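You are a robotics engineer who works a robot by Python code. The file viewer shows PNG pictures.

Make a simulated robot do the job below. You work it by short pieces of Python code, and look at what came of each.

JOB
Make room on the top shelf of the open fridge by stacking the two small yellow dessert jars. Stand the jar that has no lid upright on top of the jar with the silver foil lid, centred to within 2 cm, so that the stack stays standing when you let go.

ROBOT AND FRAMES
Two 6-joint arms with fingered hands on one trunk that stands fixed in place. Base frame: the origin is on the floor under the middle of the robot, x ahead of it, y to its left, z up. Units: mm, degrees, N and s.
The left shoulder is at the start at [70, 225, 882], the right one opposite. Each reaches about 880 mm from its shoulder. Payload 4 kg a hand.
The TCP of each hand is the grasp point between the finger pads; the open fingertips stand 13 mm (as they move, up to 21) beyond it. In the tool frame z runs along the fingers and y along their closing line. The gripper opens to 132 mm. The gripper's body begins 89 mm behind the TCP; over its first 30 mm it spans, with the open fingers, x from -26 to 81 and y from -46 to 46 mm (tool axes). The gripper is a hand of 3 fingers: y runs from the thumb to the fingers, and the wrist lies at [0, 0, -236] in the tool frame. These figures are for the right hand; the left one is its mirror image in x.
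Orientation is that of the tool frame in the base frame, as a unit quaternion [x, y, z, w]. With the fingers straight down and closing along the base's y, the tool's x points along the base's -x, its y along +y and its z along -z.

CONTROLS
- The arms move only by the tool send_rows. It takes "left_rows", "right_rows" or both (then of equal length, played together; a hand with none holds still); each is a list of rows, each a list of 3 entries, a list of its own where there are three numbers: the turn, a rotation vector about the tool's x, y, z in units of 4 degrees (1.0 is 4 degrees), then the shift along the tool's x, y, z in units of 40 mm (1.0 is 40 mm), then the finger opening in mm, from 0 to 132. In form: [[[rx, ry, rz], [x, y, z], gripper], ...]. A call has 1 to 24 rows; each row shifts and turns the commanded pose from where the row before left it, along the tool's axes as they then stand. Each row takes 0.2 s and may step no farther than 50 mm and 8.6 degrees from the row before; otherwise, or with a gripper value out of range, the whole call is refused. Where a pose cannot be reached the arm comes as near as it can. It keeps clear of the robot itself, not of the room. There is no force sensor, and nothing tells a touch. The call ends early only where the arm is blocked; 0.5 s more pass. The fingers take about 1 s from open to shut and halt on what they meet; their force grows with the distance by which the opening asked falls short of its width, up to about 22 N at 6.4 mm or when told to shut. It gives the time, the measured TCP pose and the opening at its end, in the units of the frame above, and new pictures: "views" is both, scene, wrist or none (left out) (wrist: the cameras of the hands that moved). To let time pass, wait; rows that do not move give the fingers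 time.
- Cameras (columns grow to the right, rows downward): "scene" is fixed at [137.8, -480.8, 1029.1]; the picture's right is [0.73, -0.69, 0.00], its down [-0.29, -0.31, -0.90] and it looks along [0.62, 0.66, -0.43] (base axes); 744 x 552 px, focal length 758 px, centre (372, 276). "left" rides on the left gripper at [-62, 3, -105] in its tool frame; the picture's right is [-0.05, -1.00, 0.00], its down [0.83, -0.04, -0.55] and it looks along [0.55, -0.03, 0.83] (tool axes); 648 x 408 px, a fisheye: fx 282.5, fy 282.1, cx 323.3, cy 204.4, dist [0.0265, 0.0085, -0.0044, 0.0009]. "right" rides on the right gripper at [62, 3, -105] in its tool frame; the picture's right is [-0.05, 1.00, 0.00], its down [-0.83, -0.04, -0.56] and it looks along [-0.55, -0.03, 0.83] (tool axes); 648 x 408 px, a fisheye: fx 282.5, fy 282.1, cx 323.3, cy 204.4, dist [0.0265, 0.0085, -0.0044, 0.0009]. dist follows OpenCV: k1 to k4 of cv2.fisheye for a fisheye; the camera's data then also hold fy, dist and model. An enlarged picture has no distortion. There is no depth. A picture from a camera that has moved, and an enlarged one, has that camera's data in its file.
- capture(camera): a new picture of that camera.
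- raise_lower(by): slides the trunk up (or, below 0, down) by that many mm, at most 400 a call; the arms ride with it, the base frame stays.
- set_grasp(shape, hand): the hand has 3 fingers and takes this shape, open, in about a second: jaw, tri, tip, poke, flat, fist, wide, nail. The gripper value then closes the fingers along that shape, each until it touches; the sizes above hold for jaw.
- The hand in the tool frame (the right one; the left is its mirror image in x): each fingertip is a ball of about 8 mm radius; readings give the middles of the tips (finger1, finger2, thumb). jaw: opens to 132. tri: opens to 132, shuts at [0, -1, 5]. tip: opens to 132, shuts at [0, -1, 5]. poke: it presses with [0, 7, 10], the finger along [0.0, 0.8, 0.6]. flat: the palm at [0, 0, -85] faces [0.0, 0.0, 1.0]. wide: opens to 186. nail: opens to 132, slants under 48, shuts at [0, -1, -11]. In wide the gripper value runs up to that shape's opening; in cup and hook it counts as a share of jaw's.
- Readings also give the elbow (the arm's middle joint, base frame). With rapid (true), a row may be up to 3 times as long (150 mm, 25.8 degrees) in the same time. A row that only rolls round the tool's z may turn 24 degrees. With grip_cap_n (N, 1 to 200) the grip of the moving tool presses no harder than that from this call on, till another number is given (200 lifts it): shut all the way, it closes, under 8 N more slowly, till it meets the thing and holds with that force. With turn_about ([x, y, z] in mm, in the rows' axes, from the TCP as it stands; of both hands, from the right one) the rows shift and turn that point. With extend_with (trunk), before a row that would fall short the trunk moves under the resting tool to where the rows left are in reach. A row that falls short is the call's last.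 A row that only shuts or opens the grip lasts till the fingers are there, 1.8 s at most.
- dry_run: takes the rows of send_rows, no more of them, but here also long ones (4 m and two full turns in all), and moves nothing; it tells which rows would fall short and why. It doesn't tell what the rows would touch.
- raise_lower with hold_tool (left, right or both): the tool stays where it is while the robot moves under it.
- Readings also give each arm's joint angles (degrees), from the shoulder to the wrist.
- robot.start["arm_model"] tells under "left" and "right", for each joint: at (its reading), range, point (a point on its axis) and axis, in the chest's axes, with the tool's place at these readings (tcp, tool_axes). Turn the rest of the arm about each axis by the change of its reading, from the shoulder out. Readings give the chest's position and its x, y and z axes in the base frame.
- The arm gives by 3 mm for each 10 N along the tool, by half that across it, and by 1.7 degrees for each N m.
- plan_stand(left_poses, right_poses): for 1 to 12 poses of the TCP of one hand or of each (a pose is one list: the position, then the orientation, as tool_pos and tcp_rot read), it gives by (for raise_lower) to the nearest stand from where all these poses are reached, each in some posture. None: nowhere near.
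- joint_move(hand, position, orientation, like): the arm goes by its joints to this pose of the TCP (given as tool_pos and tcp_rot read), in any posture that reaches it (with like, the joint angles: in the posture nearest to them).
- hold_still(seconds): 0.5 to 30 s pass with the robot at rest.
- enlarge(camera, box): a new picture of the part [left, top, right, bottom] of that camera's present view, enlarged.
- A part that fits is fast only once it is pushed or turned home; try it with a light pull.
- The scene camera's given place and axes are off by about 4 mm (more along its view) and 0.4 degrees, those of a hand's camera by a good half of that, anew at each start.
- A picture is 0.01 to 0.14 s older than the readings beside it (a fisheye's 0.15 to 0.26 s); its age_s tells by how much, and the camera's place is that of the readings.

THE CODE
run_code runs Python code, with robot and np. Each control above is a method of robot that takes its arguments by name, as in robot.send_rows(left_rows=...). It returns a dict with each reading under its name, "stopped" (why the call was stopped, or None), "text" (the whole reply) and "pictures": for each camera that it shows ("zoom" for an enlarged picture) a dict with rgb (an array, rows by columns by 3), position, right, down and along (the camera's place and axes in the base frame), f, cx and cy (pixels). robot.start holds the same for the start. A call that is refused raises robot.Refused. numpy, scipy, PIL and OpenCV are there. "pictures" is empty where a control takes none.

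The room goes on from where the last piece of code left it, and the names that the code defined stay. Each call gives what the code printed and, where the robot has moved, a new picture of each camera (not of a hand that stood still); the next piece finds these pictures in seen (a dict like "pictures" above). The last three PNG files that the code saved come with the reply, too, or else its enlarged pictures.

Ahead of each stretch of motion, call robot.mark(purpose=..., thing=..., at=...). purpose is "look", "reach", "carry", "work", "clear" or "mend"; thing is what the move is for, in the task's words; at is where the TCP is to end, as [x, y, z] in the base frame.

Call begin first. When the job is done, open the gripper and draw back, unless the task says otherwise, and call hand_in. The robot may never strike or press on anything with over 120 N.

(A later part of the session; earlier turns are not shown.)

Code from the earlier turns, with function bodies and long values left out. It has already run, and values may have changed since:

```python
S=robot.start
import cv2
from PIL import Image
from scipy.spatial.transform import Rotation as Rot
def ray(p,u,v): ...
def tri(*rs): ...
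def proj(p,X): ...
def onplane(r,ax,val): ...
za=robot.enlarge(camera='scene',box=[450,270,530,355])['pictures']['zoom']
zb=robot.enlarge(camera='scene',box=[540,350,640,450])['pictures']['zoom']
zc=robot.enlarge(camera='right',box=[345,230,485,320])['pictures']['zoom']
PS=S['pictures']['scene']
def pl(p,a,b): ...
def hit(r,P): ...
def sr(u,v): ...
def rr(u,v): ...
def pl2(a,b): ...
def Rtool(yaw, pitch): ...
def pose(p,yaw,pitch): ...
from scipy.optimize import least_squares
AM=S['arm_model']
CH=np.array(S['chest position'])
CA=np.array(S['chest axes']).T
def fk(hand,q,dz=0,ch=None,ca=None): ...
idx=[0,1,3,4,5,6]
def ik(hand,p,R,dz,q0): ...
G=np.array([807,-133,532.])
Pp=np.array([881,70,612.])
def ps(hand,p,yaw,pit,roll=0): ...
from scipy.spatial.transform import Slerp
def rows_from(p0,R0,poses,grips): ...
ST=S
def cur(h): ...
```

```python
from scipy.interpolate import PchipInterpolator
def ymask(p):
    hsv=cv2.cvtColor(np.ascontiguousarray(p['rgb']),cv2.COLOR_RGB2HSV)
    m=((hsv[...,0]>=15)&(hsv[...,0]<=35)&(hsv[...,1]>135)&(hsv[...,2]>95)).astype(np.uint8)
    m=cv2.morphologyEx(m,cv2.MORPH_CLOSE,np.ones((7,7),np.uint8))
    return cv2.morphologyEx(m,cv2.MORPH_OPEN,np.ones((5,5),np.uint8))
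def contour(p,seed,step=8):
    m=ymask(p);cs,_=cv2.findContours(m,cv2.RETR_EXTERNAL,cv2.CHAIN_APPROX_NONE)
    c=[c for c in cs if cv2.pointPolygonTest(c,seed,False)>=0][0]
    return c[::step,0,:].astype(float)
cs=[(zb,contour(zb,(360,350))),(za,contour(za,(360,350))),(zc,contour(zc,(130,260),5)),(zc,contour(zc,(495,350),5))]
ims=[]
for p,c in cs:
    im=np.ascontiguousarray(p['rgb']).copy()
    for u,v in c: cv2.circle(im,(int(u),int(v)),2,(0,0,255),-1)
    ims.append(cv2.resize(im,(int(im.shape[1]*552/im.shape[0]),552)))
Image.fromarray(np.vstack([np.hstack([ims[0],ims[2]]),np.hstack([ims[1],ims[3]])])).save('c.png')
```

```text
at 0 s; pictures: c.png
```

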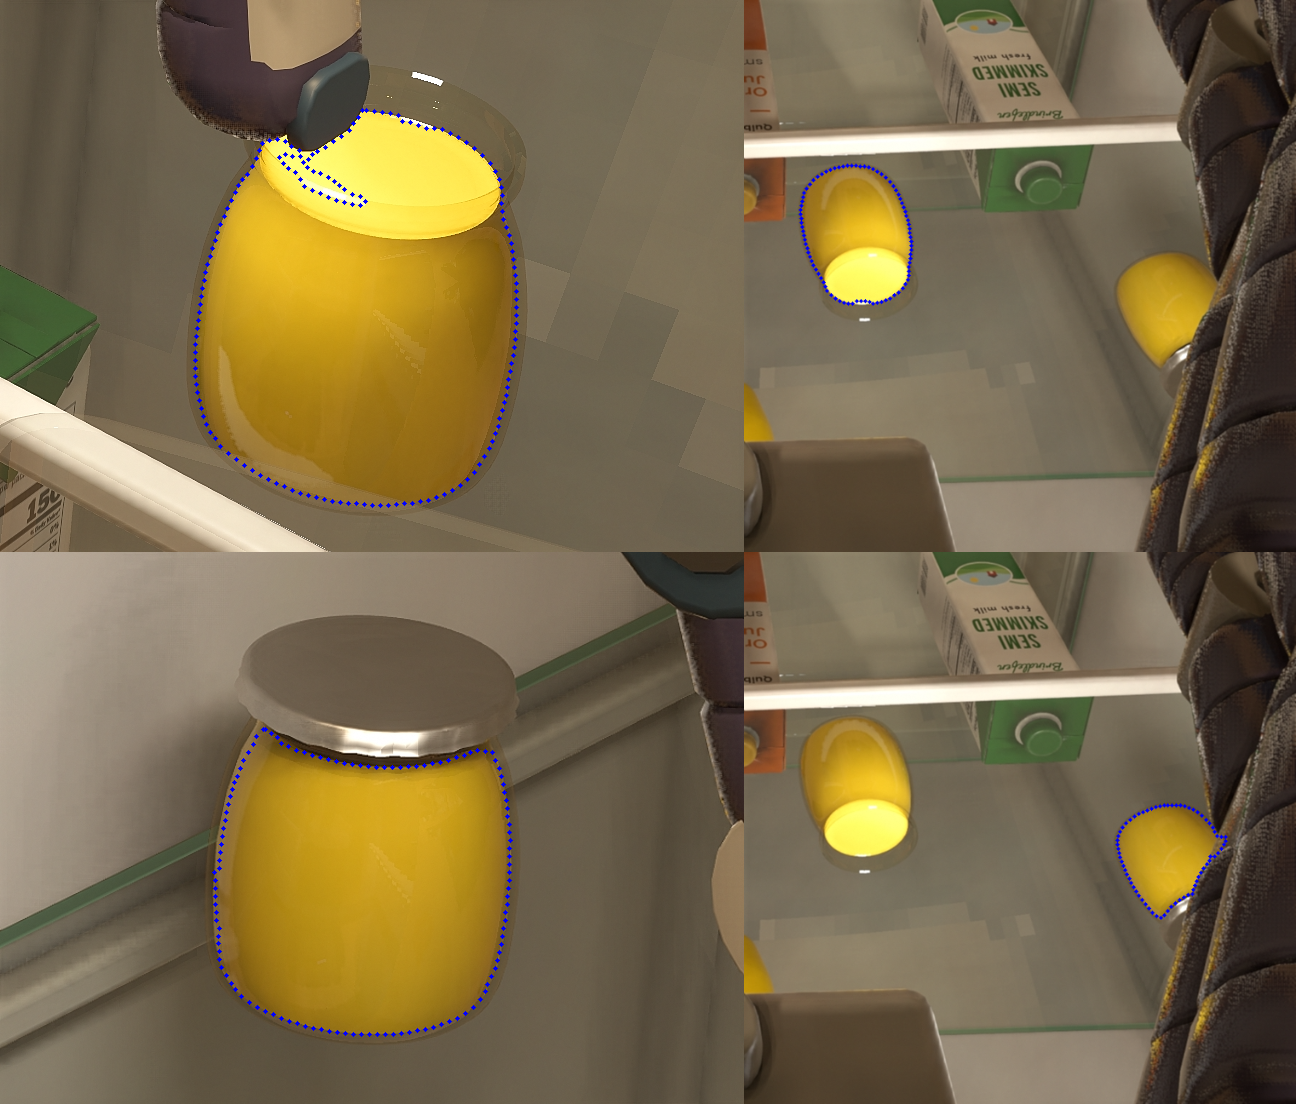

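```python
c0=cs[0][1];c0=c0[~((c0[:,0]<375)&(c0[:,0]>262)&(c0[:,1]<215))]
c1=cs[1][1];c1=c1[c1[:,1]>225]
c2=cs[2][1];c2=c2[~((c2[:,1]>350)&(abs(c2[:,0]-143)<15))]
c3=cs[3][1];c3=c3[((c3[:,0]<480)&(c3[:,1]<420))|((c3[:,1]<320)&(c3[:,0]<545))]
def rays(p,c): return np.array(p['position'],float),np.array([ray(p,u,v)[1] for u,v in c])
fr=np.array([0,.08,.25,.45,.65,.85,1.])
def profile(rad,H,n=40):
    t=np.linspace(0,1,n);return PchipInterpolator(fr,rad)(t),t*H
TH=np.linspace(0,2*np.pi,72,endpoint=False)
def solid(c,rad,H,R=None):
    r,z=profile(rad,H)
    P=np.stack([np.outer(r,np.cos(TH)).ravel(),np.outer(r,np.sin(TH)).ravel(),np.repeat(z,len(TH))],1)
    if R is not None: P=R.apply(P)
    return P+c
def sil_res(p,c,P):
    uv=proj(p,P).astype(np.float32);h=cv2.convexHull(uv)[:,0,:].astype(float)
    from scipy.spatial import ConvexHull
    uv=proj(p,P);eq=ConvexHull(uv).equations
    d=(c@eq[:,:2].T+eq[:,2]).max(1)
    dist=np.linalg.norm(P.mean(0)-p['position'])
    return d*dist/p['f']
def f(x):
    A=np.array([x[0],x[1],x[4]]);B=np.array([x[2],x[3],x[5]]);rad=x[6:13];H=x[13]
    PA=solid(A,rad,H);PB=solid(B,rad,H);off=np.array([0,0,0.])
    sh=np.array([x[14],-x[14],0])*.707
    return np.r_[sil_res(zb,c0,PA+sh),sil_res(za,c1,PB+sh),sil_res(zc,c2,PA),sil_res(zc,c3,PB),np.diff(rad,2)*.1,x[14]*.05,(x[4]-x[5])*.5]
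x0=np.r_[807,-133,881,70,500,500,24,28,30,31,30,27,23,65,0]
s=least_squares(f,x0,diff_step=None,x_scale=1.0)
print(s.x.round(1),np.sqrt(np.mean(s.fun**2)))
RAD=s.x[6:13];HH=s.x[13]
```

```text
[ 812.2 -132.6  907.7   86.   500.5  494.3   28.9   30.2   31.2   31.2
   29.8   26.7   24.4   61.    -4.8] 0.5632196381611272
at 0 s; pictures: none, as the robot has not moved
```

```python
def f(x,w=5,ws=0):
    A=np.array([x[0],x[1],x[4]]);B=np.array([x[2],x[3],x[5]]);rad=x[6:13];H=x[13];k=1+x[15]/100
    PA=solid(A,rad,H);PB=solid(B,rad*k,H*k)
    sh=np.array([x[14],-x[14],0])*.707
    return np.r_[sil_res(zb,c0,PA+sh),sil_res(za,c1,PB+sh),sil_res(zc,c2,PA),sil_res(zc,c3,PB),np.diff(rad,2)*.1,x[14]*.05,(x[4]-x[5])*w,x[15]*ws]
x0=np.r_[807,-133,881,70,500,500,24,28,30,31,30,27,23,65,0,0]
for w,ws in ((10,0),(10,20),(0,0)):
    s=least_squares(f,x0,args=(w,ws),loss='soft_l1',f_scale=.5)
    print(s.x.round(1),np.sqrt(np.mean(s.fun**2)))
    n=np.cumsum([0,len(c0),len(c1),len(c2),len(c3)])
    print([round(float(np.sqrt(np.mean(s.fun[n[i]:n[i+1]]**2))),2) for i in range(4)])
for z in (570,574,578,582): print('lid centre',onplane(ray(za,381,121),2,z),'rim',onplane(ray(zb,392,137),2,z))
```

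```text
[ 812.5 -132.3  900.4   80.8  496.1  496.    23.3   29.5   31.    31.3
   30.    27.    24.5   64.8   -4.7   -1.6] 0.6806738699778251
[0.43, 0.45, 0.86, 1.2]
[ 812.3 -132.3  900.7   81.2  496.1  496.1   23.4   29.4   30.9   31.2
   29.9   26.9   24.5   64.8   -4.6   -0. ] 0.7058080445716297
[0.43, 0.51, 0.93, 1.16]
[ 8.115e+02 -1.328e+02  9.082e+02  8.630e+01  4.960e+02  4.888e+02
  1.440e+01  2.890e+01  3.090e+01  3.130e+01  3.020e+01  2.710e+01
  2.460e+01  6.550e+01 -4.800e+00 -2.000e-01] 0.5482187972295056
[0.43, 0.31, 0.79, 0.67]
lid centre [899.2  84.2 570. ] rim [ 809.7 -130.5  570. ]
lid centre [892.5  79.3 574. ] rim [ 803.9 -133.6  574. ]
lid centre [885.9  74.3 578. ] rim [ 798.  -136.6  578. ]
lid centre [879.3  69.4 582. ] rim [ 792.1 -139.7  582. ]
at 0 s; pictures: none, as the robot has not moved
```

```python
import re
def last(hand,p,yaw,pit):
    t=robot.dry_run(**{hand+'_rows':rows_from(*cur(hand),[(np.array(p,float),Rtool(yaw,pit))],[100])})['text'].split('\n')[0]
    return t[t.find('degrees;')+8:][:110]
for p in [(890,77,614),(897,81,614),(905,86,614),(912,91,614)]:
    print('R',p,last('right',p,21,3))
for p in [(897,81,614),(915,91,614),(930,81,614)]:
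    print('L',p,last('left',p,8,10))
for p in [(812,-132,536),(822,-142,536),(812,-150,536)]:
    print('L',p,last('left',p,-45,10))
```

```text
R (890, 77, 614)  the last pose is in reach with the trunk moved by -200.0 mm; with extend_with the robot looks for a place fro
R (897, 81, 614)  no clear posture reaches the last pose from here; with extend_with the robot looks for a place from which the
R (905, 86, 614)  no clear posture reaches the last pose from here; with extend_with the robot looks for a place from which the
R (912, 91, 614)  no clear posture reaches the last pose from here; with extend_with the robot looks for a place from which the
L (897, 81, 614)  the last pose is in reach with the trunk moved by -100.0 mm; with extend_with the robot looks for a place fro
L (915, 91, 614)  the last pose is in reach with the trunk moved by -150.0 mm; with extend_with the robot looks for a place fro
L (930, 81, 614)  no clear posture reaches the last pose from here; with extend_with the robot looks for a place from which the
L (812, -132, 536)  the last pose is in reach with the trunk moved by -100.0 mm; with extend_with the robot looks for a place fro
L (822, -142, 536)  the last pose is in reach with the trunk moved by -150.0 mm; with extend_with the robot looks for a place fro
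L (812, -150, 536)  the last pose is in reach with the trunk moved by -150.0 mm; with extend_with the robot looks for a place fro
at 0 s; pictures: scene
```

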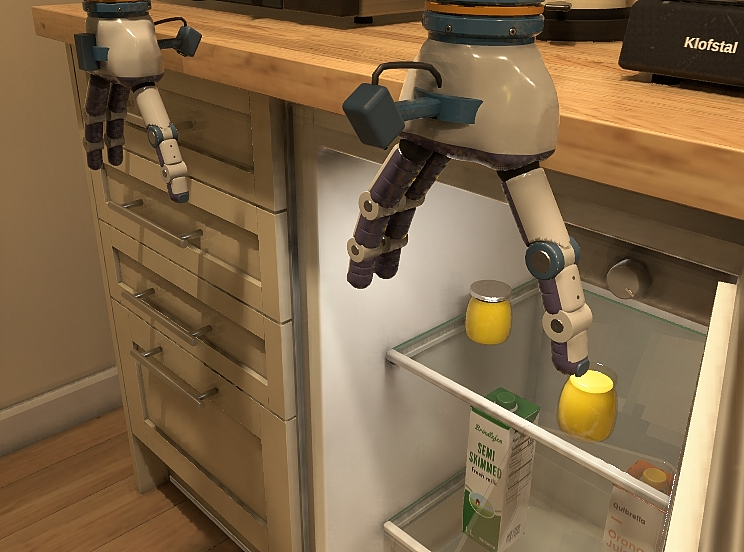

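```python
EX=Rot.from_euler('y',0.019).as_matrix()
def fk(hand,q,dz=0):
    m=AM[hand];R=np.eye(3);t=np.zeros(3);pts=[]
    for i in range(7):
        a=np.array(m['axis'][i]);p=np.array(m['point'][i])
        pts.append(R@p+t)
        if np.linalg.norm(a)<.5: continue
        Ri=Rot.from_rotvec(a/np.linalg.norm(a)*np.radians(q[i]-m['at'][i])).as_matrix()
        t=R@(p-Ri@p)+t;R=R@Ri
    c=EX@(CH+CA@[0,0,dz]);A=EX@CA
    return c+A@(R@np.array(m['tcp'])+t),A@R@np.array(m['tool_axes']).T,[c+A@p for p in pts]
for h in ('left','right'): print(fk(h,AM[h]['at'])[0].round(1),S[h+'_tool_pos'])
DZ=-160
G=np.array([811,-132,537.]);Pp=np.array([895,80,616.])
RG=Rtool(-45,10);RP=Rtool(8,10)
qg,e=ik('left',G,RG.as_matrix(),DZ,[100,-20,0,45,-45,30,130]);print(qg.round(),e)
qp,e=ik('left',Pp,RP.as_matrix(),DZ,[100,-18,0,45,45,30,40]);print(qp.round(),e)
P1=np.array([660,20,570.]);R1=Rtool(-42,14)
q1,e=ik('left',P1,R1.as_matrix(),DZ,qg);print(q1.round(),e)
# obstacles as boxes
BOX={'counter':([600,-1500,860],[1300,900,905]),'cab':([612,188,0],[1200,800,860]),'handles':([575,325,380],[615,520,800]),
 'fr_left':([650,147,0],[1200,190,860]),'fr_top':([650,-380,801],[1200,190,860]),'fr_right':([650,-380,0],[1200,-325,860]),
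 'thermo':([655,-310,735],[850,-125,805]),'shelf':([760,-330,488],[1150,149,501]),'rack':([100,-450,640],[555,-260,725])}
def hand_spheres(p,R,op,hand='left'):
    s=-1 if hand=='left' else 1;o=op/2;L=[]
    for z,y in ((5,o+8),(-20,o+10),(-45,o*.75+22),(-70,o*.35+28)):
        L+=[((12,y,z),12),((-12,y,z),12),((0,-y,z),13)]
    L+=[((0,22,-112),28),((0,-22,-112),28),((0,0,-150),45),((0,0,-190),48),((0,0,-236),55),((s*64,3,-110),26)]
    return [(p+R@np.array(c,float),r) for c,r in L]
def clear(sph):
    best=(1e9,None)
    for c,r in sph:
        for n,(lo,hi) in BOX.items():
            d=np.linalg.norm(np.maximum(np.maximum(np.array(lo)-c,c-np.array(hi)),0))-r
            if d<best[0]: best=(round(float(d)),n)
    return best
def armsph(q,dz,op,hand='left'):
    p,R,pts=fk(hand,q,dz)
    return hand_spheres(p,R,op,hand)+[(pts[3]+(pts[5]-pts[3])*t,55) for t in np.linspace(0,1,7)]
q0=np.array(AM['left']['at'])
for t in np.linspace(0,1,11):
    q=q0+(q1-q0)*t;p,R,pts=fk('left',q,0);print(round(t,1),q.round(),p.round(),R[:,2].round(2),clear(armsph(q,0,120)))
for dz in (-40,-80,-120,-160): print(dz,clear(armsph(q1,dz,110)))
print('grasp',clear(armsph(qg,DZ,100)),'place',clear(armsph(qp,DZ,65)),clear(armsph(qp,DZ,85)))
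```

```text
[474.  213.2 798.6] [474.6, 211.5, 798.0]
[ 451.7 -223.1  824.4] [451.5, -222.8, 823.8]
[100. -20.   0.  45. -47.  36. 130.] 3.779475883555595e-13
[108. -18.   0.  45.  59.  28.  45.] 1.7151387268005727e-13
[132. -12.   0. 109. -39.  62. 111.] 1.6032180383810765e-10
0.0 [167.  -3.   0. 110.   3. -56.  89.] [474. 213. 799.] [-0.  0. -1.] (36, 'counter')
0.1 [164.  -4.   0. 110.  -1. -44.  91.] [518. 226. 778.] [ 0.15  0.07 -0.99] (9, 'counter')
0.2 [160.  -5.   0. 110.  -5. -33.  93.] [561. 232. 764.] [ 0.3   0.11 -0.95] (-15, 'counter')
0.3 [157.  -6.   0. 109.  -9. -21.  95.] [600. 230. 753.] [ 0.44  0.12 -0.89] (-26, 'counter')
0.4 [153.  -6.   0. 109. -14.  -9.  98.] [635. 218. 745.] [ 0.57  0.09 -0.82] (-26, 'counter')
0.5 [150.  -7.   0. 109. -18.   3. 100.] [664. 198. 739.] [ 0.67  0.02 -0.74] (-26, 'counter')
0.6 [146.  -8.   0. 109. -22.  15. 102.] [684. 170. 735.] [ 0.76 -0.08 -0.65] (-21, 'cab')
0.7 [143.  -9.   0. 109. -26.  27. 104.] [695. 135. 731.] [ 0.8  -0.21 -0.56] (-20, 'cab')
0.8 [139. -10.   0. 109. -30.  39. 106.] [696.  97. 729.] [ 0.81 -0.36 -0.46] (-12, 'fr_left')
0.9 [136. -11.   0. 109. -35.  51. 108.] [686.  58. 728.] [ 0.79 -0.51 -0.35] (-4, 'fr_left')
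1.0 [132. -12.   0. 109. -39.  62. 111.] [666.  20. 730.] [ 0.72 -0.65 -0.24] (15, 'counter')
-40 (30, 'fr_top')
-80 (33, 'fr_left')
-120 (33, 'fr_left')
-160 (34, 'fr_left')
grasp (11, 'shelf') place (14, 'fr_left') (4, 'fr_left')
at 0 s; pictures: none, as the robot has not moved
```

```python
def qposes(qs,dz=0,hand='left'):
    out=[]
    for q in qs:
        p,R,_=fk(hand,q,dz);out.append((p,Rot.from_matrix(R)))
    return out
for j1,el in ((150,110),(140,110),(130,105),(120,90),(110,70)):
    qs=[q0+(np.array([j1,0,0,el,3,-56,89])-q0)*t for t in (.33,.66,1)]+[np.array([j1,a,0,el,3,-56,89]) for a in range(-2,-24,-2)]
    t=robot.dry_run(left_rows=rows_from(*cur('left'),qposes(qs),[110]*len(qs)))['text'].split('\n')[0]
    print(j1,t[:170])
```

```text
150 every row is in reach
140 left hand would fall short: row 13, 14 (row 13: the arm would meet the robot's body; short by 1.0 mm and 3.0 degrees; the last pose is in reach with the trunk moved by 10
130 every row is in reach
120 every row is in reach
110 every row is in reach
at 0 s; pictures: scene
```

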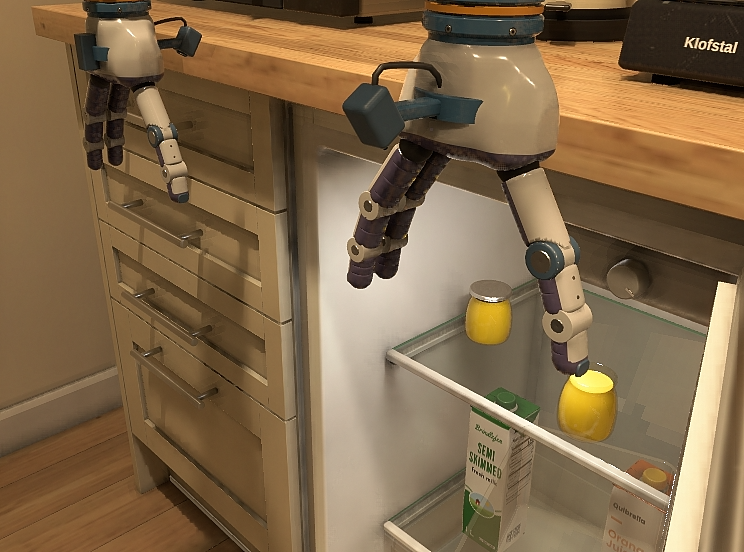

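```python
LO=np.array([b[0] for b in BOX.values()],float);HI=np.array([b[1] for b in BOX.values()],float)
def dists(sph):
    C=np.array([c for c,r in sph]);r=np.array([r for c,r in sph])
    d=np.linalg.norm(np.maximum(np.maximum(LO[None]-C[:,None],C[:,None]-HI[None]),0),axis=2)
    return d.min(1)-r
P1=np.array([645,15,560.]);R1=Rtool(-44,14)
q1,e=ik('left',P1,R1.as_matrix(),DZ,qg);print(q1.round(),e)
T=np.linspace(0,1,15)
def path(x,T=T):
    a=np.zeros((2,7));a[:,idx]=x.reshape(2,6)
    return q0+np.outer(T,q1-q0)+np.outer(np.sin(np.pi*T),a[0])+np.outer(np.sin(2*np.pi*T),a[1])
def cost(x):
    qs=path(x);res=[]
    for q in qs:
        res.append(np.maximum(0,38-dists(armsph(q,0,120)))*2)
    P=np.array([fk('left',q)[0] for q in qs])
    return np.r_[np.concatenate(res),np.diff(P,axis=0).ravel()*.5,np.diff(qs,axis=0).ravel()*1.0,np.maximum(0,qs[:,3]-136)*5,np.maximum(0,-19-qs[:,1])*5]
s=least_squares(cost,np.r_[0,-3,15,0,0,0,np.zeros(6)].astype(float),max_nfev=25)
XS=s.x
for q in path(XS):
    p,R,pts=fk('left',q,0);print(q.round(),p.round(),R[:,2].round(2),clear(armsph(q,0,120)))
```

```text
[132. -12.   0. 110. -40.  65. 109.] 1.6493550284481128e-13
[167.  -3.   0. 110.   3. -56.  89.] [474. 213. 799.] [-0.  0. -1.] (36, 'counter')
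[168.  -0.   0. 114.   1. -46.  93.] [484. 223. 781.] [ 0.1  -0.01 -0.99] (37, 'counter')
[168.   2.   0. 119.  -2. -36.  98.] [494. 230. 765.] [ 0.2  -0.01 -0.98] (41, 'counter')
[168.   3.   0. 123.  -6. -26. 103.] [502. 234. 751.] [ 0.3   0.   -0.95] (45, 'counter')
[167.   3.   0. 127. -11. -15. 108.] [510. 235. 739.] [ 0.4   0.01 -0.92] (50, 'counter')
[166.   1.   0. 131. -16.  -4. 114.] [518. 229. 729.] [ 0.49  0.   -0.87] (47, 'handles')
[164.  -1.   0. 134. -23.   7. 119.] [524. 214. 721.] [ 0.57 -0.04 -0.82] (48, 'handles')
[161.  -4.   0. 136. -29.  18. 123.] [528. 191. 713.] [ 0.63 -0.11 -0.77] (57, 'cab')
[158.  -8.   0. 137. -35.  28. 126.] [530. 160. 705.] [ 0.65 -0.21 -0.73] (46, 'cab')
[155. -10.   0. 136. -39.  37. 128.] [533. 127. 698.] [ 0.65 -0.33 -0.69] (35, 'cab')
[151. -13.   0. 134. -42.  45. 128.] [541.  95. 694.] [ 0.64 -0.44 -0.63] (37, 'cab')
[146. -14.   0. 130. -44.  51. 125.] [557.  65. 693.] [ 0.63 -0.53 -0.56] (44, 'fr_left')
[141. -14.   0. 124. -44.  57. 121.] [582.  41. 698.] [ 0.64 -0.6  -0.47] (41, 'fr_left')
[137. -13.   0. 117. -42.  61. 115.] [615.  24. 708.] [ 0.67 -0.65 -0.36] (36, 'fr_left')
[132. -12.   0. 110. -40.  65. 109.] [651.  15. 720.] [ 0.7  -0.67 -0.24] (27, 'counter')
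at 0 s; pictures: none, as the robot has not moved
```

```python
def ease(n,a=.25):
    t=np.linspace(0,1,n+1);v=np.minimum(1,np.minimum((t[:-1]+.5/n)/a,(1-t[:-1]-.5/n)/a));return np.cumsum(v)/v.sum()
N=18
Ts=ease(N,.2)
qs=path(XS,Ts);qs[:,0]=np.minimum(qs[:,0],167.1)
LP=qposes(qs)
pR,RR=cur('right')
RPz=[(pR+[26*np.sin(min(1,t*1.6)*np.pi/2),0,160*t],RR) for t in Ts]
qq=np.array(AM['right']['at'])
for p,R in RPz[::3]+RPz[-1:]:
    qq,e=ik('right',p,R.as_matrix(),0,qq);print(p.round(),qq.round(),round(e,1))
Lrows=rows_from(*cur('left'),LP,np.linspace(130,104,N));Rrows=rows_from(pR,RR,RPz,[131.8]*N)
print(max(np.linalg.norm(r[0])*4 for r in Lrows),max(np.linalg.norm(r[1])*40 for r in Lrows))
print(robot.dry_run(left_rows=Lrows,right_rows=Rrows)['text'])
up=np.array([6,0,160.])
rest=[(G+up-RG.apply([0,0,100]),RG),(G+up,RG),(G+up+[0,0,60],RG),(np.array([830,-40,640])+up,Rtool(-22,10)),(Pp+up+[0,0,20],RP),(Pp+up,RP),(Pp+up-RP.apply([0,0,150]),RP)]
pp=LP[:-1:1][1:]+[LP[-1]]+rest
print(len(pp),robot.dry_run(left_rows=rows_from(*cur('left'),pp,[100]*len(pp)))['text'])
```

```text
[ 452. -223.  825.] [170.  -0.   0. 109.   1. -63. -90.] 7.0
[ 461. -223.  848.] [170.  -0.   0. 104.   0. -68. -90.] 7.1
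[ 472. -223.  882.] [170.  -0.   0.  98.   0. -74. -90.] 6.7
[ 477. -223.  915.] [170.  -0.   0.  92.   0. -80. -90.] 7.3
[ 478. -223.  948.] [170.  -0.   0.  86.   0. -87. -90.] 8.7
[ 478. -223.  978.] [170.  -0.   0.  80.   0. -92. -90.] 8.3
[ 478. -223.  984.] [170.  -0.   0.  79.   0. -93. -90.] 8.0
7.979935531341041 35.677149872504586
every row is in reach
left fingertips at the last pose, as now bent (base frame): [[707.0, 65.0, 731.0], [702.0, 69.0, 708.0], [600.0, -40.0, 719.0]]
right fingertips at the last pose, as now bent (base frame): [[464.0, -149.0, 979.0], [488.0, -149.0, 979.0], [476.0, -298.0, 980.0]]
24 left hand would fall short: row 21, 22, 23, 24 (row 21: the arm would meet the robot's body; short by 60.0 mm and 14.0 degrees; the last pose is in reach with the trunk moved by 300.0 mm; with extend_with the robot looks for a place from which the rows are in reach)
left fingertips at the last pose, as now bent (base frame): [[750.0, 136.0, 814.0], [746.0, 135.0, 790.0], [768.0, -12.0, 802.0]]
at 0 s; pictures: scene
```

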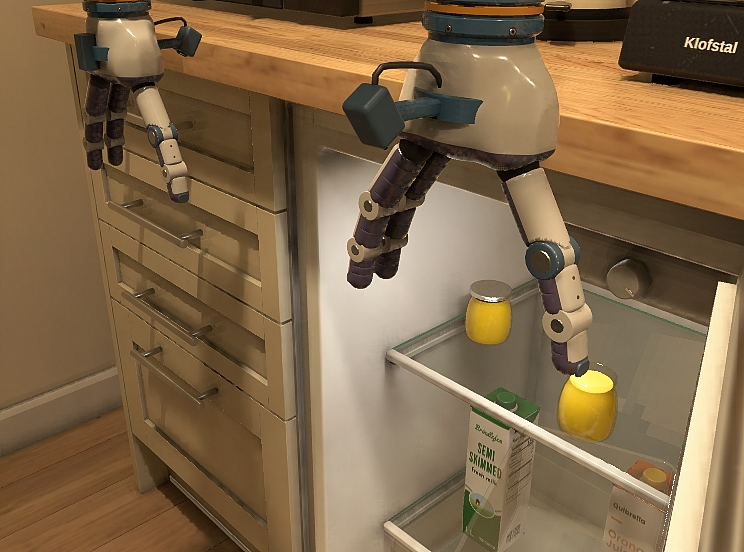

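```python
def dr(pp):
    return robot.dry_run(left_rows=rows_from(*cur('left'),pp,[100]*len(pp)))['text'].split('\n')[0][:230]
def interp(a,b,n):
    sl=Slerp([0,1],Rot.concatenate([a[1],b[1]]))
    return [(a[0]+(b[0]-a[0])*t,sl(t)) for t in np.linspace(0,1,n+1)[1:]]
pre=[LP[i] for i in (2,4,5,6,7,8,10,12,14,17)]
qq=q1
for p,R in rest:
    qq,e=ik('left',p,R.as_matrix(),0,qq);print(p.round(),qq.round(),round(e,1))
print('A',dr(pre+rest[:3]+interp(rest[2],rest[3],5)+interp(rest[3],rest[4],5)))
print('B',dr(pre+[rest[3],rest[4],rest[5]]))
# in-plane crossing, then turn the forearm both ways to see which wrist branch is followed
base=[np.array([a,0,0,b,0,c,90.]) for a,b,c in ((160,110,-40),(150,110,-20),(145,110,-4),(140,110,4),(135,110,20),(130,105,45))]
for sg in (1,-1):
    qs_=base+[np.array([130,0,0,105,sg*a,45,90-sg*a*.6]) for a in range(15,136,15)]
    print(sg,dr(qposes(qs_)))
```

```text
[747. -62. 714.] [118. -18.   0.  81. -38.  54. 118.] 0.0
[ 817. -132.  697.] [100. -20.   0.  45. -47.  36. 130.] 0.0
[ 817. -132.  757.] [110. -21.   0.  51. -48.  36. 135.] 0.0
[836. -40. 800.] [123. -22.   0.  68.  -9.  30. 109.] 0.0
[901.  80. 796.] [111. -18.   0.  47.  61.  27.  43.] 0.0
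[901.  80. 776.] [108. -18.   0.  45.  59.  28.  45.] 0.0
[755.  59. 802.] [136. -23.   0.  96.  16.  39.  98.] 51.0
A left hand would fall short: row 16, 17, 18, 19, 20, 21, 22, 23 (row 16: the arm would meet the robot's body; short by 19.0 mm and 4.0 degrees; another posture of the arm reaches the last pose; with extend_with the robot looks for 
B left hand would fall short: row 11, 12, 13 (row 11: the arm would meet the robot's body; short by 110.0 mm and 12.0 degrees; another posture of the arm reaches the last pose; with extend_with the robot looks for a place from which
1 every row is in reach
-1 every row is in reach
at 0 s; pictures: scene
```

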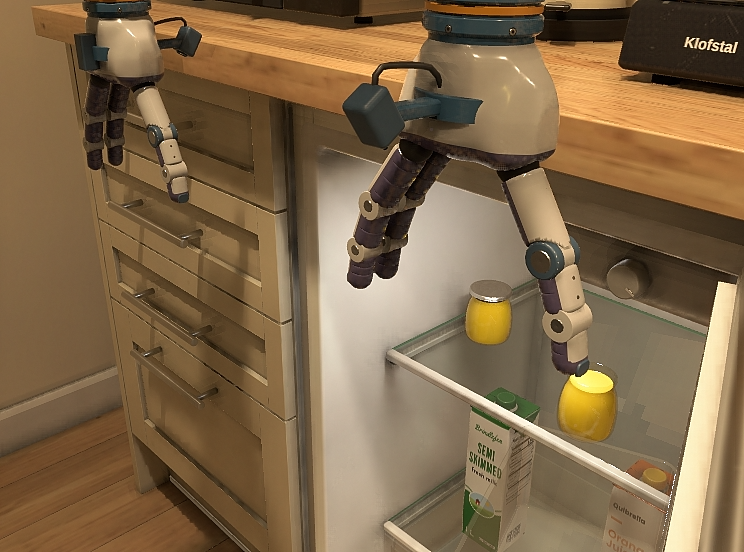

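```python
bp=qposes(base[:5])+[LP[-1]]
carry=[(G+up+[0,0,60],RG),(np.array([822,-85,632])+up,Rtool(-38,10)),(np.array([838,-35,640])+up,Rtool(-27,10)),(np.array([860,20,640])+up,Rtool(-12,10)),(np.array([880,55,640])+up,Rtool(-2,10)),(Pp+up+[0,0,20],Rtool(5,10)),(Pp+up,Rtool(5,10))]
qq=qg
for p,R in carry:
    qq,e=ik('left',p,R.as_matrix(),0,qq);print(p.round(),qq.round(),round(e,1),clear(armsph(qq,DZ,66)))
print('inplane+old',dr(bp+rest[:6]))
print('inplane+new',dr(bp+rest[:2]+carry))
print('pre+new',dr(pre+rest[:2]+carry))
print('pre+roll test',dr(LP[1:12]+qposes([np.array([140,-5,0,110,a,50,100.]) for a in (-30,-10,10,30,50,70)])))
print(np.round(qs[3:10],1))
```

```text
[ 817. -132.  757.] [110. -21.   0.  51. -48.  36. 135.] 0.0 (57, 'fr_left')
[828. -85. 792.] [117. -19.   0.  60. -41.  34. 130.] 0.0 (34, 'fr_left')
[844. -35. 800.] [120. -19.   0.  65. -24.  31. 118.] 0.0 (24, 'fr_left')
[866.  20. 800.] [120. -19.   0.  64.   6.  26.  94.] 0.0 (26, 'fr_left')
[886.  55. 800.] [117. -18.   0.  57.  33.  24.  70.] 0.0 (29, 'fr_left')
[901.  80. 796.] [112. -17.   0.  49.  52.  25.  51.] 0.0 (12, 'fr_left')
[901.  80. 776.] [110. -17.   0.  48.  50.  26.  52.] 0.0 (12, 'fr_left')
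inplane+old left hand would fall short: row 10, 11 (row 10: the arm would meet the robot's body; short by 60.0 mm and 14.0 degrees; another posture of the arm reaches the last pose; with extend_with the robot looks for a place from which the 
inplane+new every row is in reach
pre+new every row is in reach
pre+roll test every row is in reach
[[167.1   2.    0.  119.5  -2.7 -34.6  98.9]
 [167.1   2.9   0.  123.7  -6.5 -24.4 103.7]
 [166.8   2.6   0.  127.8 -11.2 -13.9 108.9]
 [165.5   1.1   0.  131.4 -16.7  -3.1 114.1]
 [163.7  -1.3   0.  134.4 -22.8   7.5 119. ]
 [161.3  -4.3   0.  136.4 -28.9  17.9 123.2]
 [158.3  -7.5   0.  137.1 -34.5  27.6 126.3]]
at 0 s; pictures: scene
```

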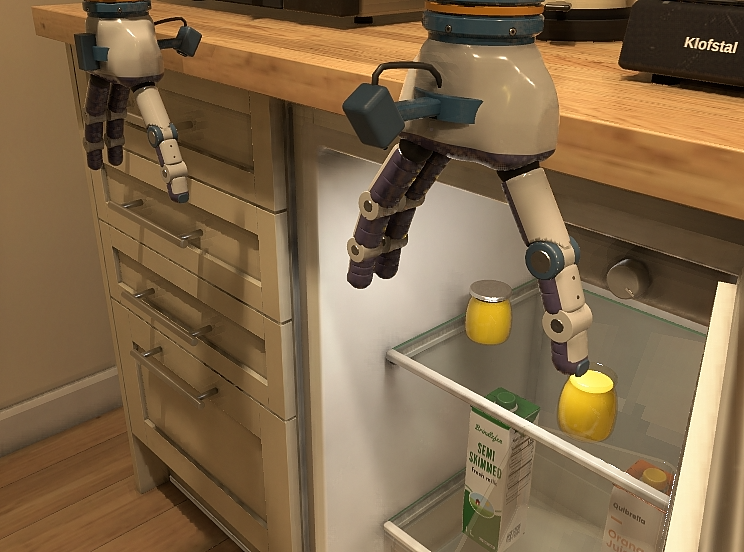

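```python
RPz=[(pR+[28*np.sin(min(1,t*1.6)*np.pi/2),0,160*t],RR) for t in Ts]
Rrows=rows_from(pR,RR,RPz,[131.8]*N)
robot.mark(purpose='reach',thing='the jar that has no lid',at=[811,-132,537])
ST=robot.send_rows(left_rows=Lrows,right_rows=Rrows)
print(ST['text'])
```

```text
t: 4.9
left_tool_pos: [649.4, 18.2, 720.2]
left_tcp_rot: [0.295, 0.73, -0.229, 0.573]
left_opening: 102.9
left_shape: jaw
left_fingertips: [[-12.4, 60.4, 5.6], [11.4, 60.0, 5.6], [0.3, -60.1, 5.2]]
left_joint angles: [131.9, -11.7, 0.0, 110.7, -40.0, 65.1, 108.7]
left_elbow: [322.3, 162.2, 1069.1]
right_tool_pos: [478.3, -223.2, 981.5]
right_tcp_rot: [0.0, 1.0, 0.0, -0.016]
right_opening: 131.8
right_shape: jaw
right_fingertips: [[13.2, 74.4, 5.4], [-12.5, 73.6, 4.8], [0.4, -75.2, 4.3]]
right_joint angles: [171.9, -0.3, 0.0, 81.9, 0.3, -90.7, -90.0]
right_elbow: [144.2, -225.1, 1196.3]
left joints allow a turn about the tool's z of: [280.0, -60.0]
right joints allow a turn about the tool's z of: [260.0, -80.0]
trunk travel left (down, up): [-415.0, 425.0]
chest position: [18.1, -0.2, 881.1]
chest axes: [[0.9998, 0.0, -0.019], [0.0, 1.0, 0.0001], [0.019, -0.0001, 0.9998]]
at 5 s; pictures: scene, right, left
```

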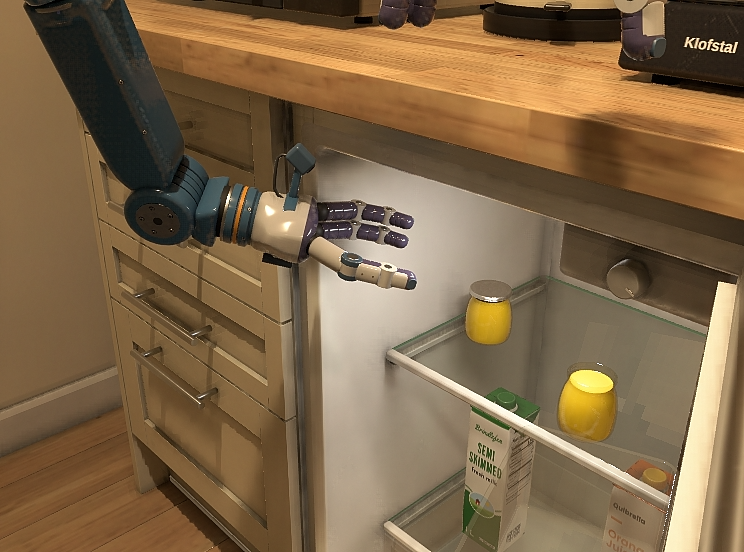

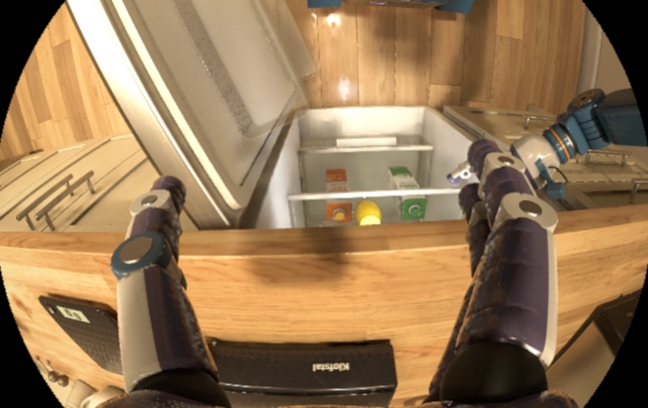

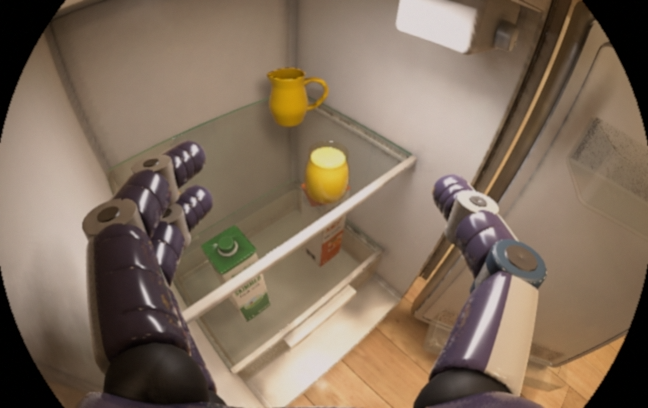

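```python
V1=dict(seen)
l1=robot.enlarge(camera='left',box=[280,125,375,220])['pictures']['zoom']
s1=robot.enlarge(camera='scene',box=[540,350,640,450])['pictures']['zoom']
ST=robot.raise_lower(by=-160)
print(ST['text'])
```

```text
t: 7.4
left_tool_pos: [647.7, 18.3, 560.5]
left_tcp_rot: [0.295, 0.73, -0.23, 0.573]
left_opening: 102.9
left_shape: jaw
left_fingertips: [[-12.4, 60.4, 5.6], [11.4, 60.0, 5.6], [0.3, -60.1, 5.2]]
left_joint angles: [131.6, -11.5, 0.0, 110.2, -40.2, 64.9, 108.8]
left_elbow: [327.3, 162.6, 912.5]
right_tool_pos: [478.2, -223.6, 825.7]
right_tcp_rot: [-0.001, 1.0, 0.001, -0.012]
right_opening: 131.8
right_shape: jaw
right_fingertips: [[13.2, 74.4, 5.4], [-12.5, 73.6, 4.8], [0.4, -75.2, 4.3]]
right_joint angles: [171.9, -0.3, 0.0, 81.2, 0.3, -91.0, -89.9]
right_elbow: [145.2, -225.1, 1038.5]
trunk travel left (down, up): [-255.0, 585.0]
chest position: [13.4, -0.2, 722.9]
chest axes: [[0.9998, 0.0, -0.0192], [0.0, 1.0, -0.0001], [0.0192, 0.0001, 0.9998]]
at 7 s; pictures: scene, right, left, 136_zoom.png, 137_zoom.png
```

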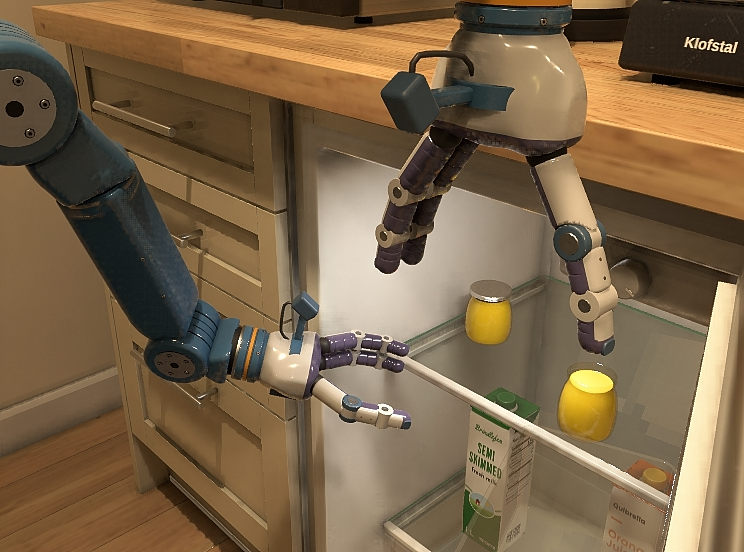

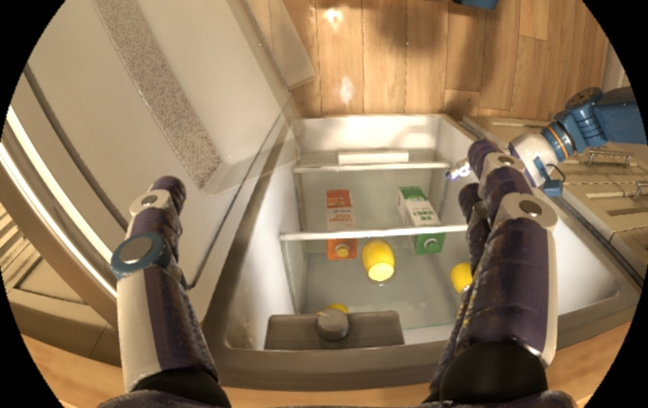

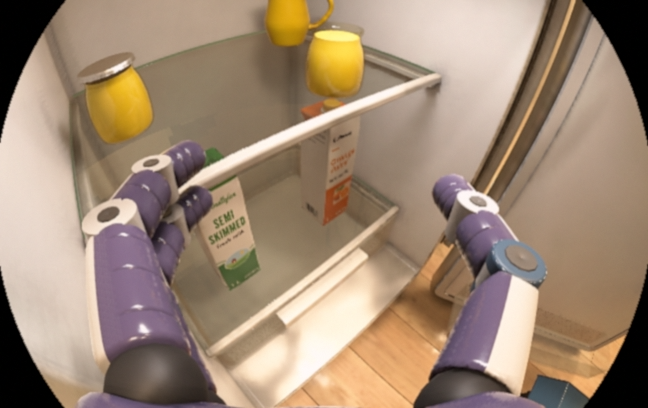

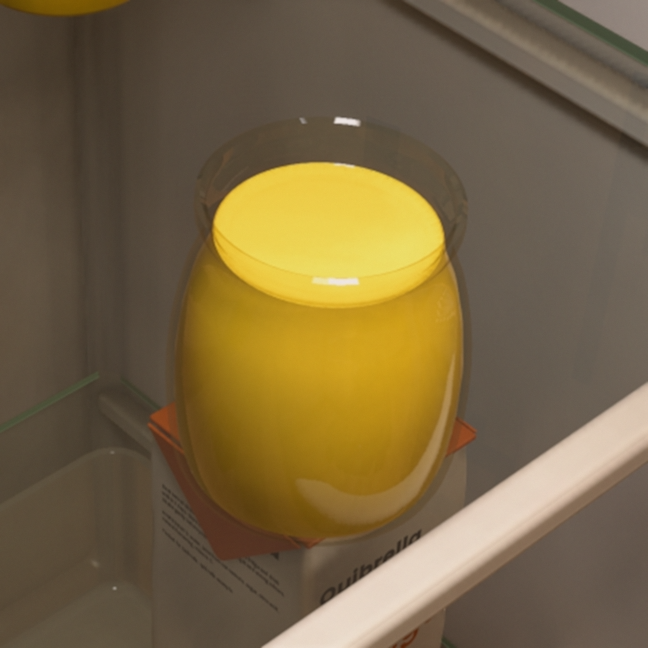

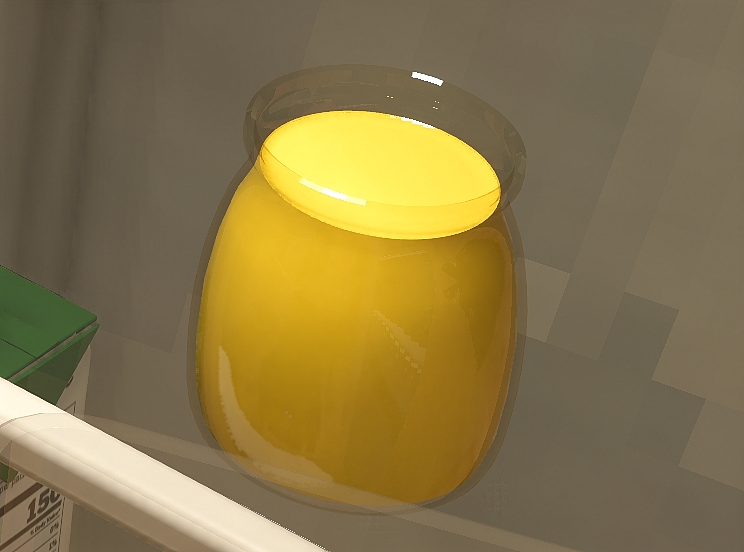

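```python
V2=dict(seen)
l2=robot.enlarge(camera='left',box=[285,15,385,115])['pictures']['zoom']
l3=robot.enlarge(camera='left',box=[70,48,170,148])['pictures']['zoom']
for z in (l1,l2,l3): print({a:(b if a!='rgb' else b.shape) for a,b in z.items()})
```

```text
{'position': array([589.6,  80.3, 804.1]), 'right': array([-0.6831, -0.7288,  0.0455]), 'down': array([-0.5603,  0.4832, -0.6727]), 'along': array([ 0.4683, -0.485 , -0.7386]), 'f': 1864.3, 'cx': 294.7, 'cy': 543.8, 'age_s': 0.187, 'rgb': (648, 648, 3)}
{'position': array([588.4,  80.5, 645.4]), 'right': array([-0.6833, -0.7286,  0.0474]), 'down': array([-0.5607,  0.4819, -0.6734]), 'along': array([ 0.4678, -0.4867, -0.7378]), 'f': 1386.7, 'cx': 254.8, 'cy': 1101.3, 'age_s': 0.176, 'rgb': (648, 648, 3)}
{'position': array([588.4,  80.5, 645.4]), 'right': array([-0.6833, -0.7286,  0.0474]), 'down': array([-0.5607,  0.4819, -0.6734]), 'along': array([ 0.4678, -0.4867, -0.7378]), 'f': 829.8, 'cx': 1150.2, 'cy': 772.0, 'age_s': 0.176, 'rgb': (648, 648, 3)}
at 7 s; pictures: 140_zoom.png, 141_zoom.png
```

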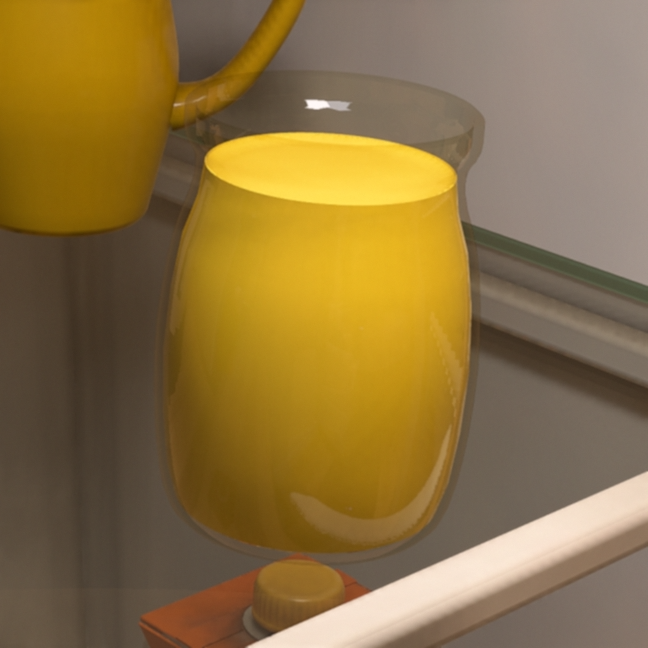

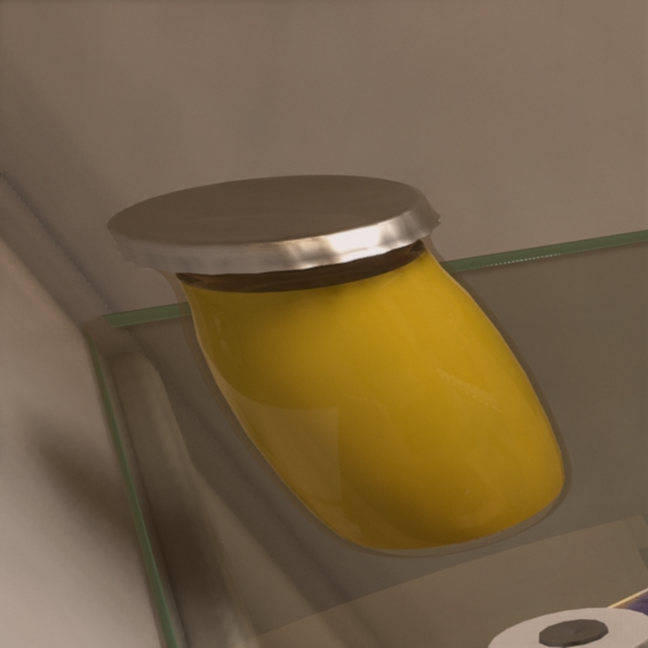

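```python
def ymask(p):
    hsv=cv2.cvtColor(np.ascontiguousarray(p['rgb']),cv2.COLOR_RGB2HSV)
    m=((hsv[...,0]>=15)&(hsv[...,0]<=35)&(hsv[...,1]>140)&(hsv[...,2]>70)).astype(np.uint8)
    m=cv2.morphologyEx(m,cv2.MORPH_CLOSE,np.ones((7,7),np.uint8))
    return cv2.morphologyEx(m,cv2.MORPH_OPEN,np.ones((5,5),np.uint8))
k1=contour(l1,(320,380));k1=k1[(k1[:,1]<480)|(k1[:,0]>340)];k1=k1[~((k1[:,0]<200)&(k1[:,1]>390))];k1=k1[~((k1[:,0]>440)&(k1[:,1]>405)&(k1[:,1]<460))]
k2=contour(l2,(320,380));k2=k2[(k2[:,1]<556)&~((k2[:,1]>545)&(abs(k2[:,0]-298)<40))]
k3=contour(l3,(380,400));k3=k3[k3[:,1]>325]
ks=contour(s1,(360,350));ks=ks[~((ks[:,0]<375)&(ks[:,0]>275)&(ks[:,1]<215)&(ks[:,1]>150))]
def adj(p,e):
    q=dict(p);B=np.array([p['right'],p['down'],p['along']]).T
    B2=B@Rot.from_rotvec(np.radians(e[3:])).as_matrix()
    q['position']=p['position']+B@e[:3];q['right'],q['down'],q['along']=B2.T;return q
OBS=[('A','s',s1,ks),('B','s',za,c1),('A','r',zc,c2),('B','r',zc,c3),('A','l',l1,k1),('A','l',l2,k2),('B','l',l3,k3)]
sig={'s':np.array([3,3,5,.3,.3,.3]),'r':np.array([2,2,2,.2,.2,.2]),'l':np.array([2,2,2,.2,.2,.2])}
def f(x):
    P={'A':solid(np.array([x[0],x[1],x[4]]),x[5:12],x[12]),'B':solid(np.array([x[2],x[3],x[4]]),x[5:12],x[12])}
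    E={'s':x[13:19],'r':x[19:25],'l':x[25:31]}
    res=[sil_res(adj(p,E[c]),k,P[j]) for j,c,p,k in OBS]
    return np.r_[np.concatenate(res),np.diff(x[5:12],2)*.3,np.concatenate([E[c]/sig[c] for c in E])]
x0=np.r_[811,-132,897,80,499,27,29.5,31,31.2,30,27,24.5,62,np.zeros(18)]
s=least_squares(f,x0,loss='soft_l1',f_scale=.5)
X=s.x;print(X.round(1),np.sqrt(np.mean(s.fun**2)))
RAD=X[5:12];HH=X[12];E={'s':X[13:19],'r':X[19:25],'l':X[25:31]}
A0=np.array([X[0],X[1],X[4]]);B0=np.array([X[2],X[3],X[4]])
ims=[]
for j,c,p,k in OBS:
    if c=='r': continue
    im=np.ascontiguousarray(p['rgb']).copy();q=adj(p,E[c]);C=A0 if j=='A' else B0
    for u,v in k: cv2.circle(im,(int(u),int(v)),2,(0,0,255),-1)
    cv2.polylines(im,[cv2.convexHull(proj(q,solid(C,RAD,HH)).astype(np.int32))],True,(255,0,0),1)
    for r_,z_ in ((27,HH+13),(26,-2)):
        cv2.polylines(im,[proj(q,C+np.stack([r_*np.cos(TH),r_*np.sin(TH),z_+0*TH],1)).astype(np.int32)],True,(0,255,0),1)
    ims.append(cv2.resize(im[:,:648],(648,int(im.shape[0]))) if im.shape[0]==648 else np.pad(im[:,:648],((0,96),(0,0),(0,0))))
ims.append(np.zeros_like(ims[0]))
Image.fromarray(np.vstack([np.hstack(ims[:3]),np.hstack(ims[3:6])])).save('c.png')
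```

```text
[ 7.908e+02 -1.347e+02  8.738e+02  7.000e+01  5.196e+02  2.770e+01
  2.890e+01  3.000e+01  2.990e+01  2.850e+01  2.540e+01  2.290e+01
  5.900e+01 -8.000e-01 -2.300e+00  6.200e+00  0.000e+00 -1.000e-01
 -5.000e-01  6.000e-01  7.000e-01  2.100e+00  3.000e-01  2.000e-01
  1.000e-01  9.000e-01 -1.900e+00 -1.200e+00  2.000e-01  2.000e-01
 -1.000e-01] 0.3636289031654949
at 7 s; pictures: c.png
```

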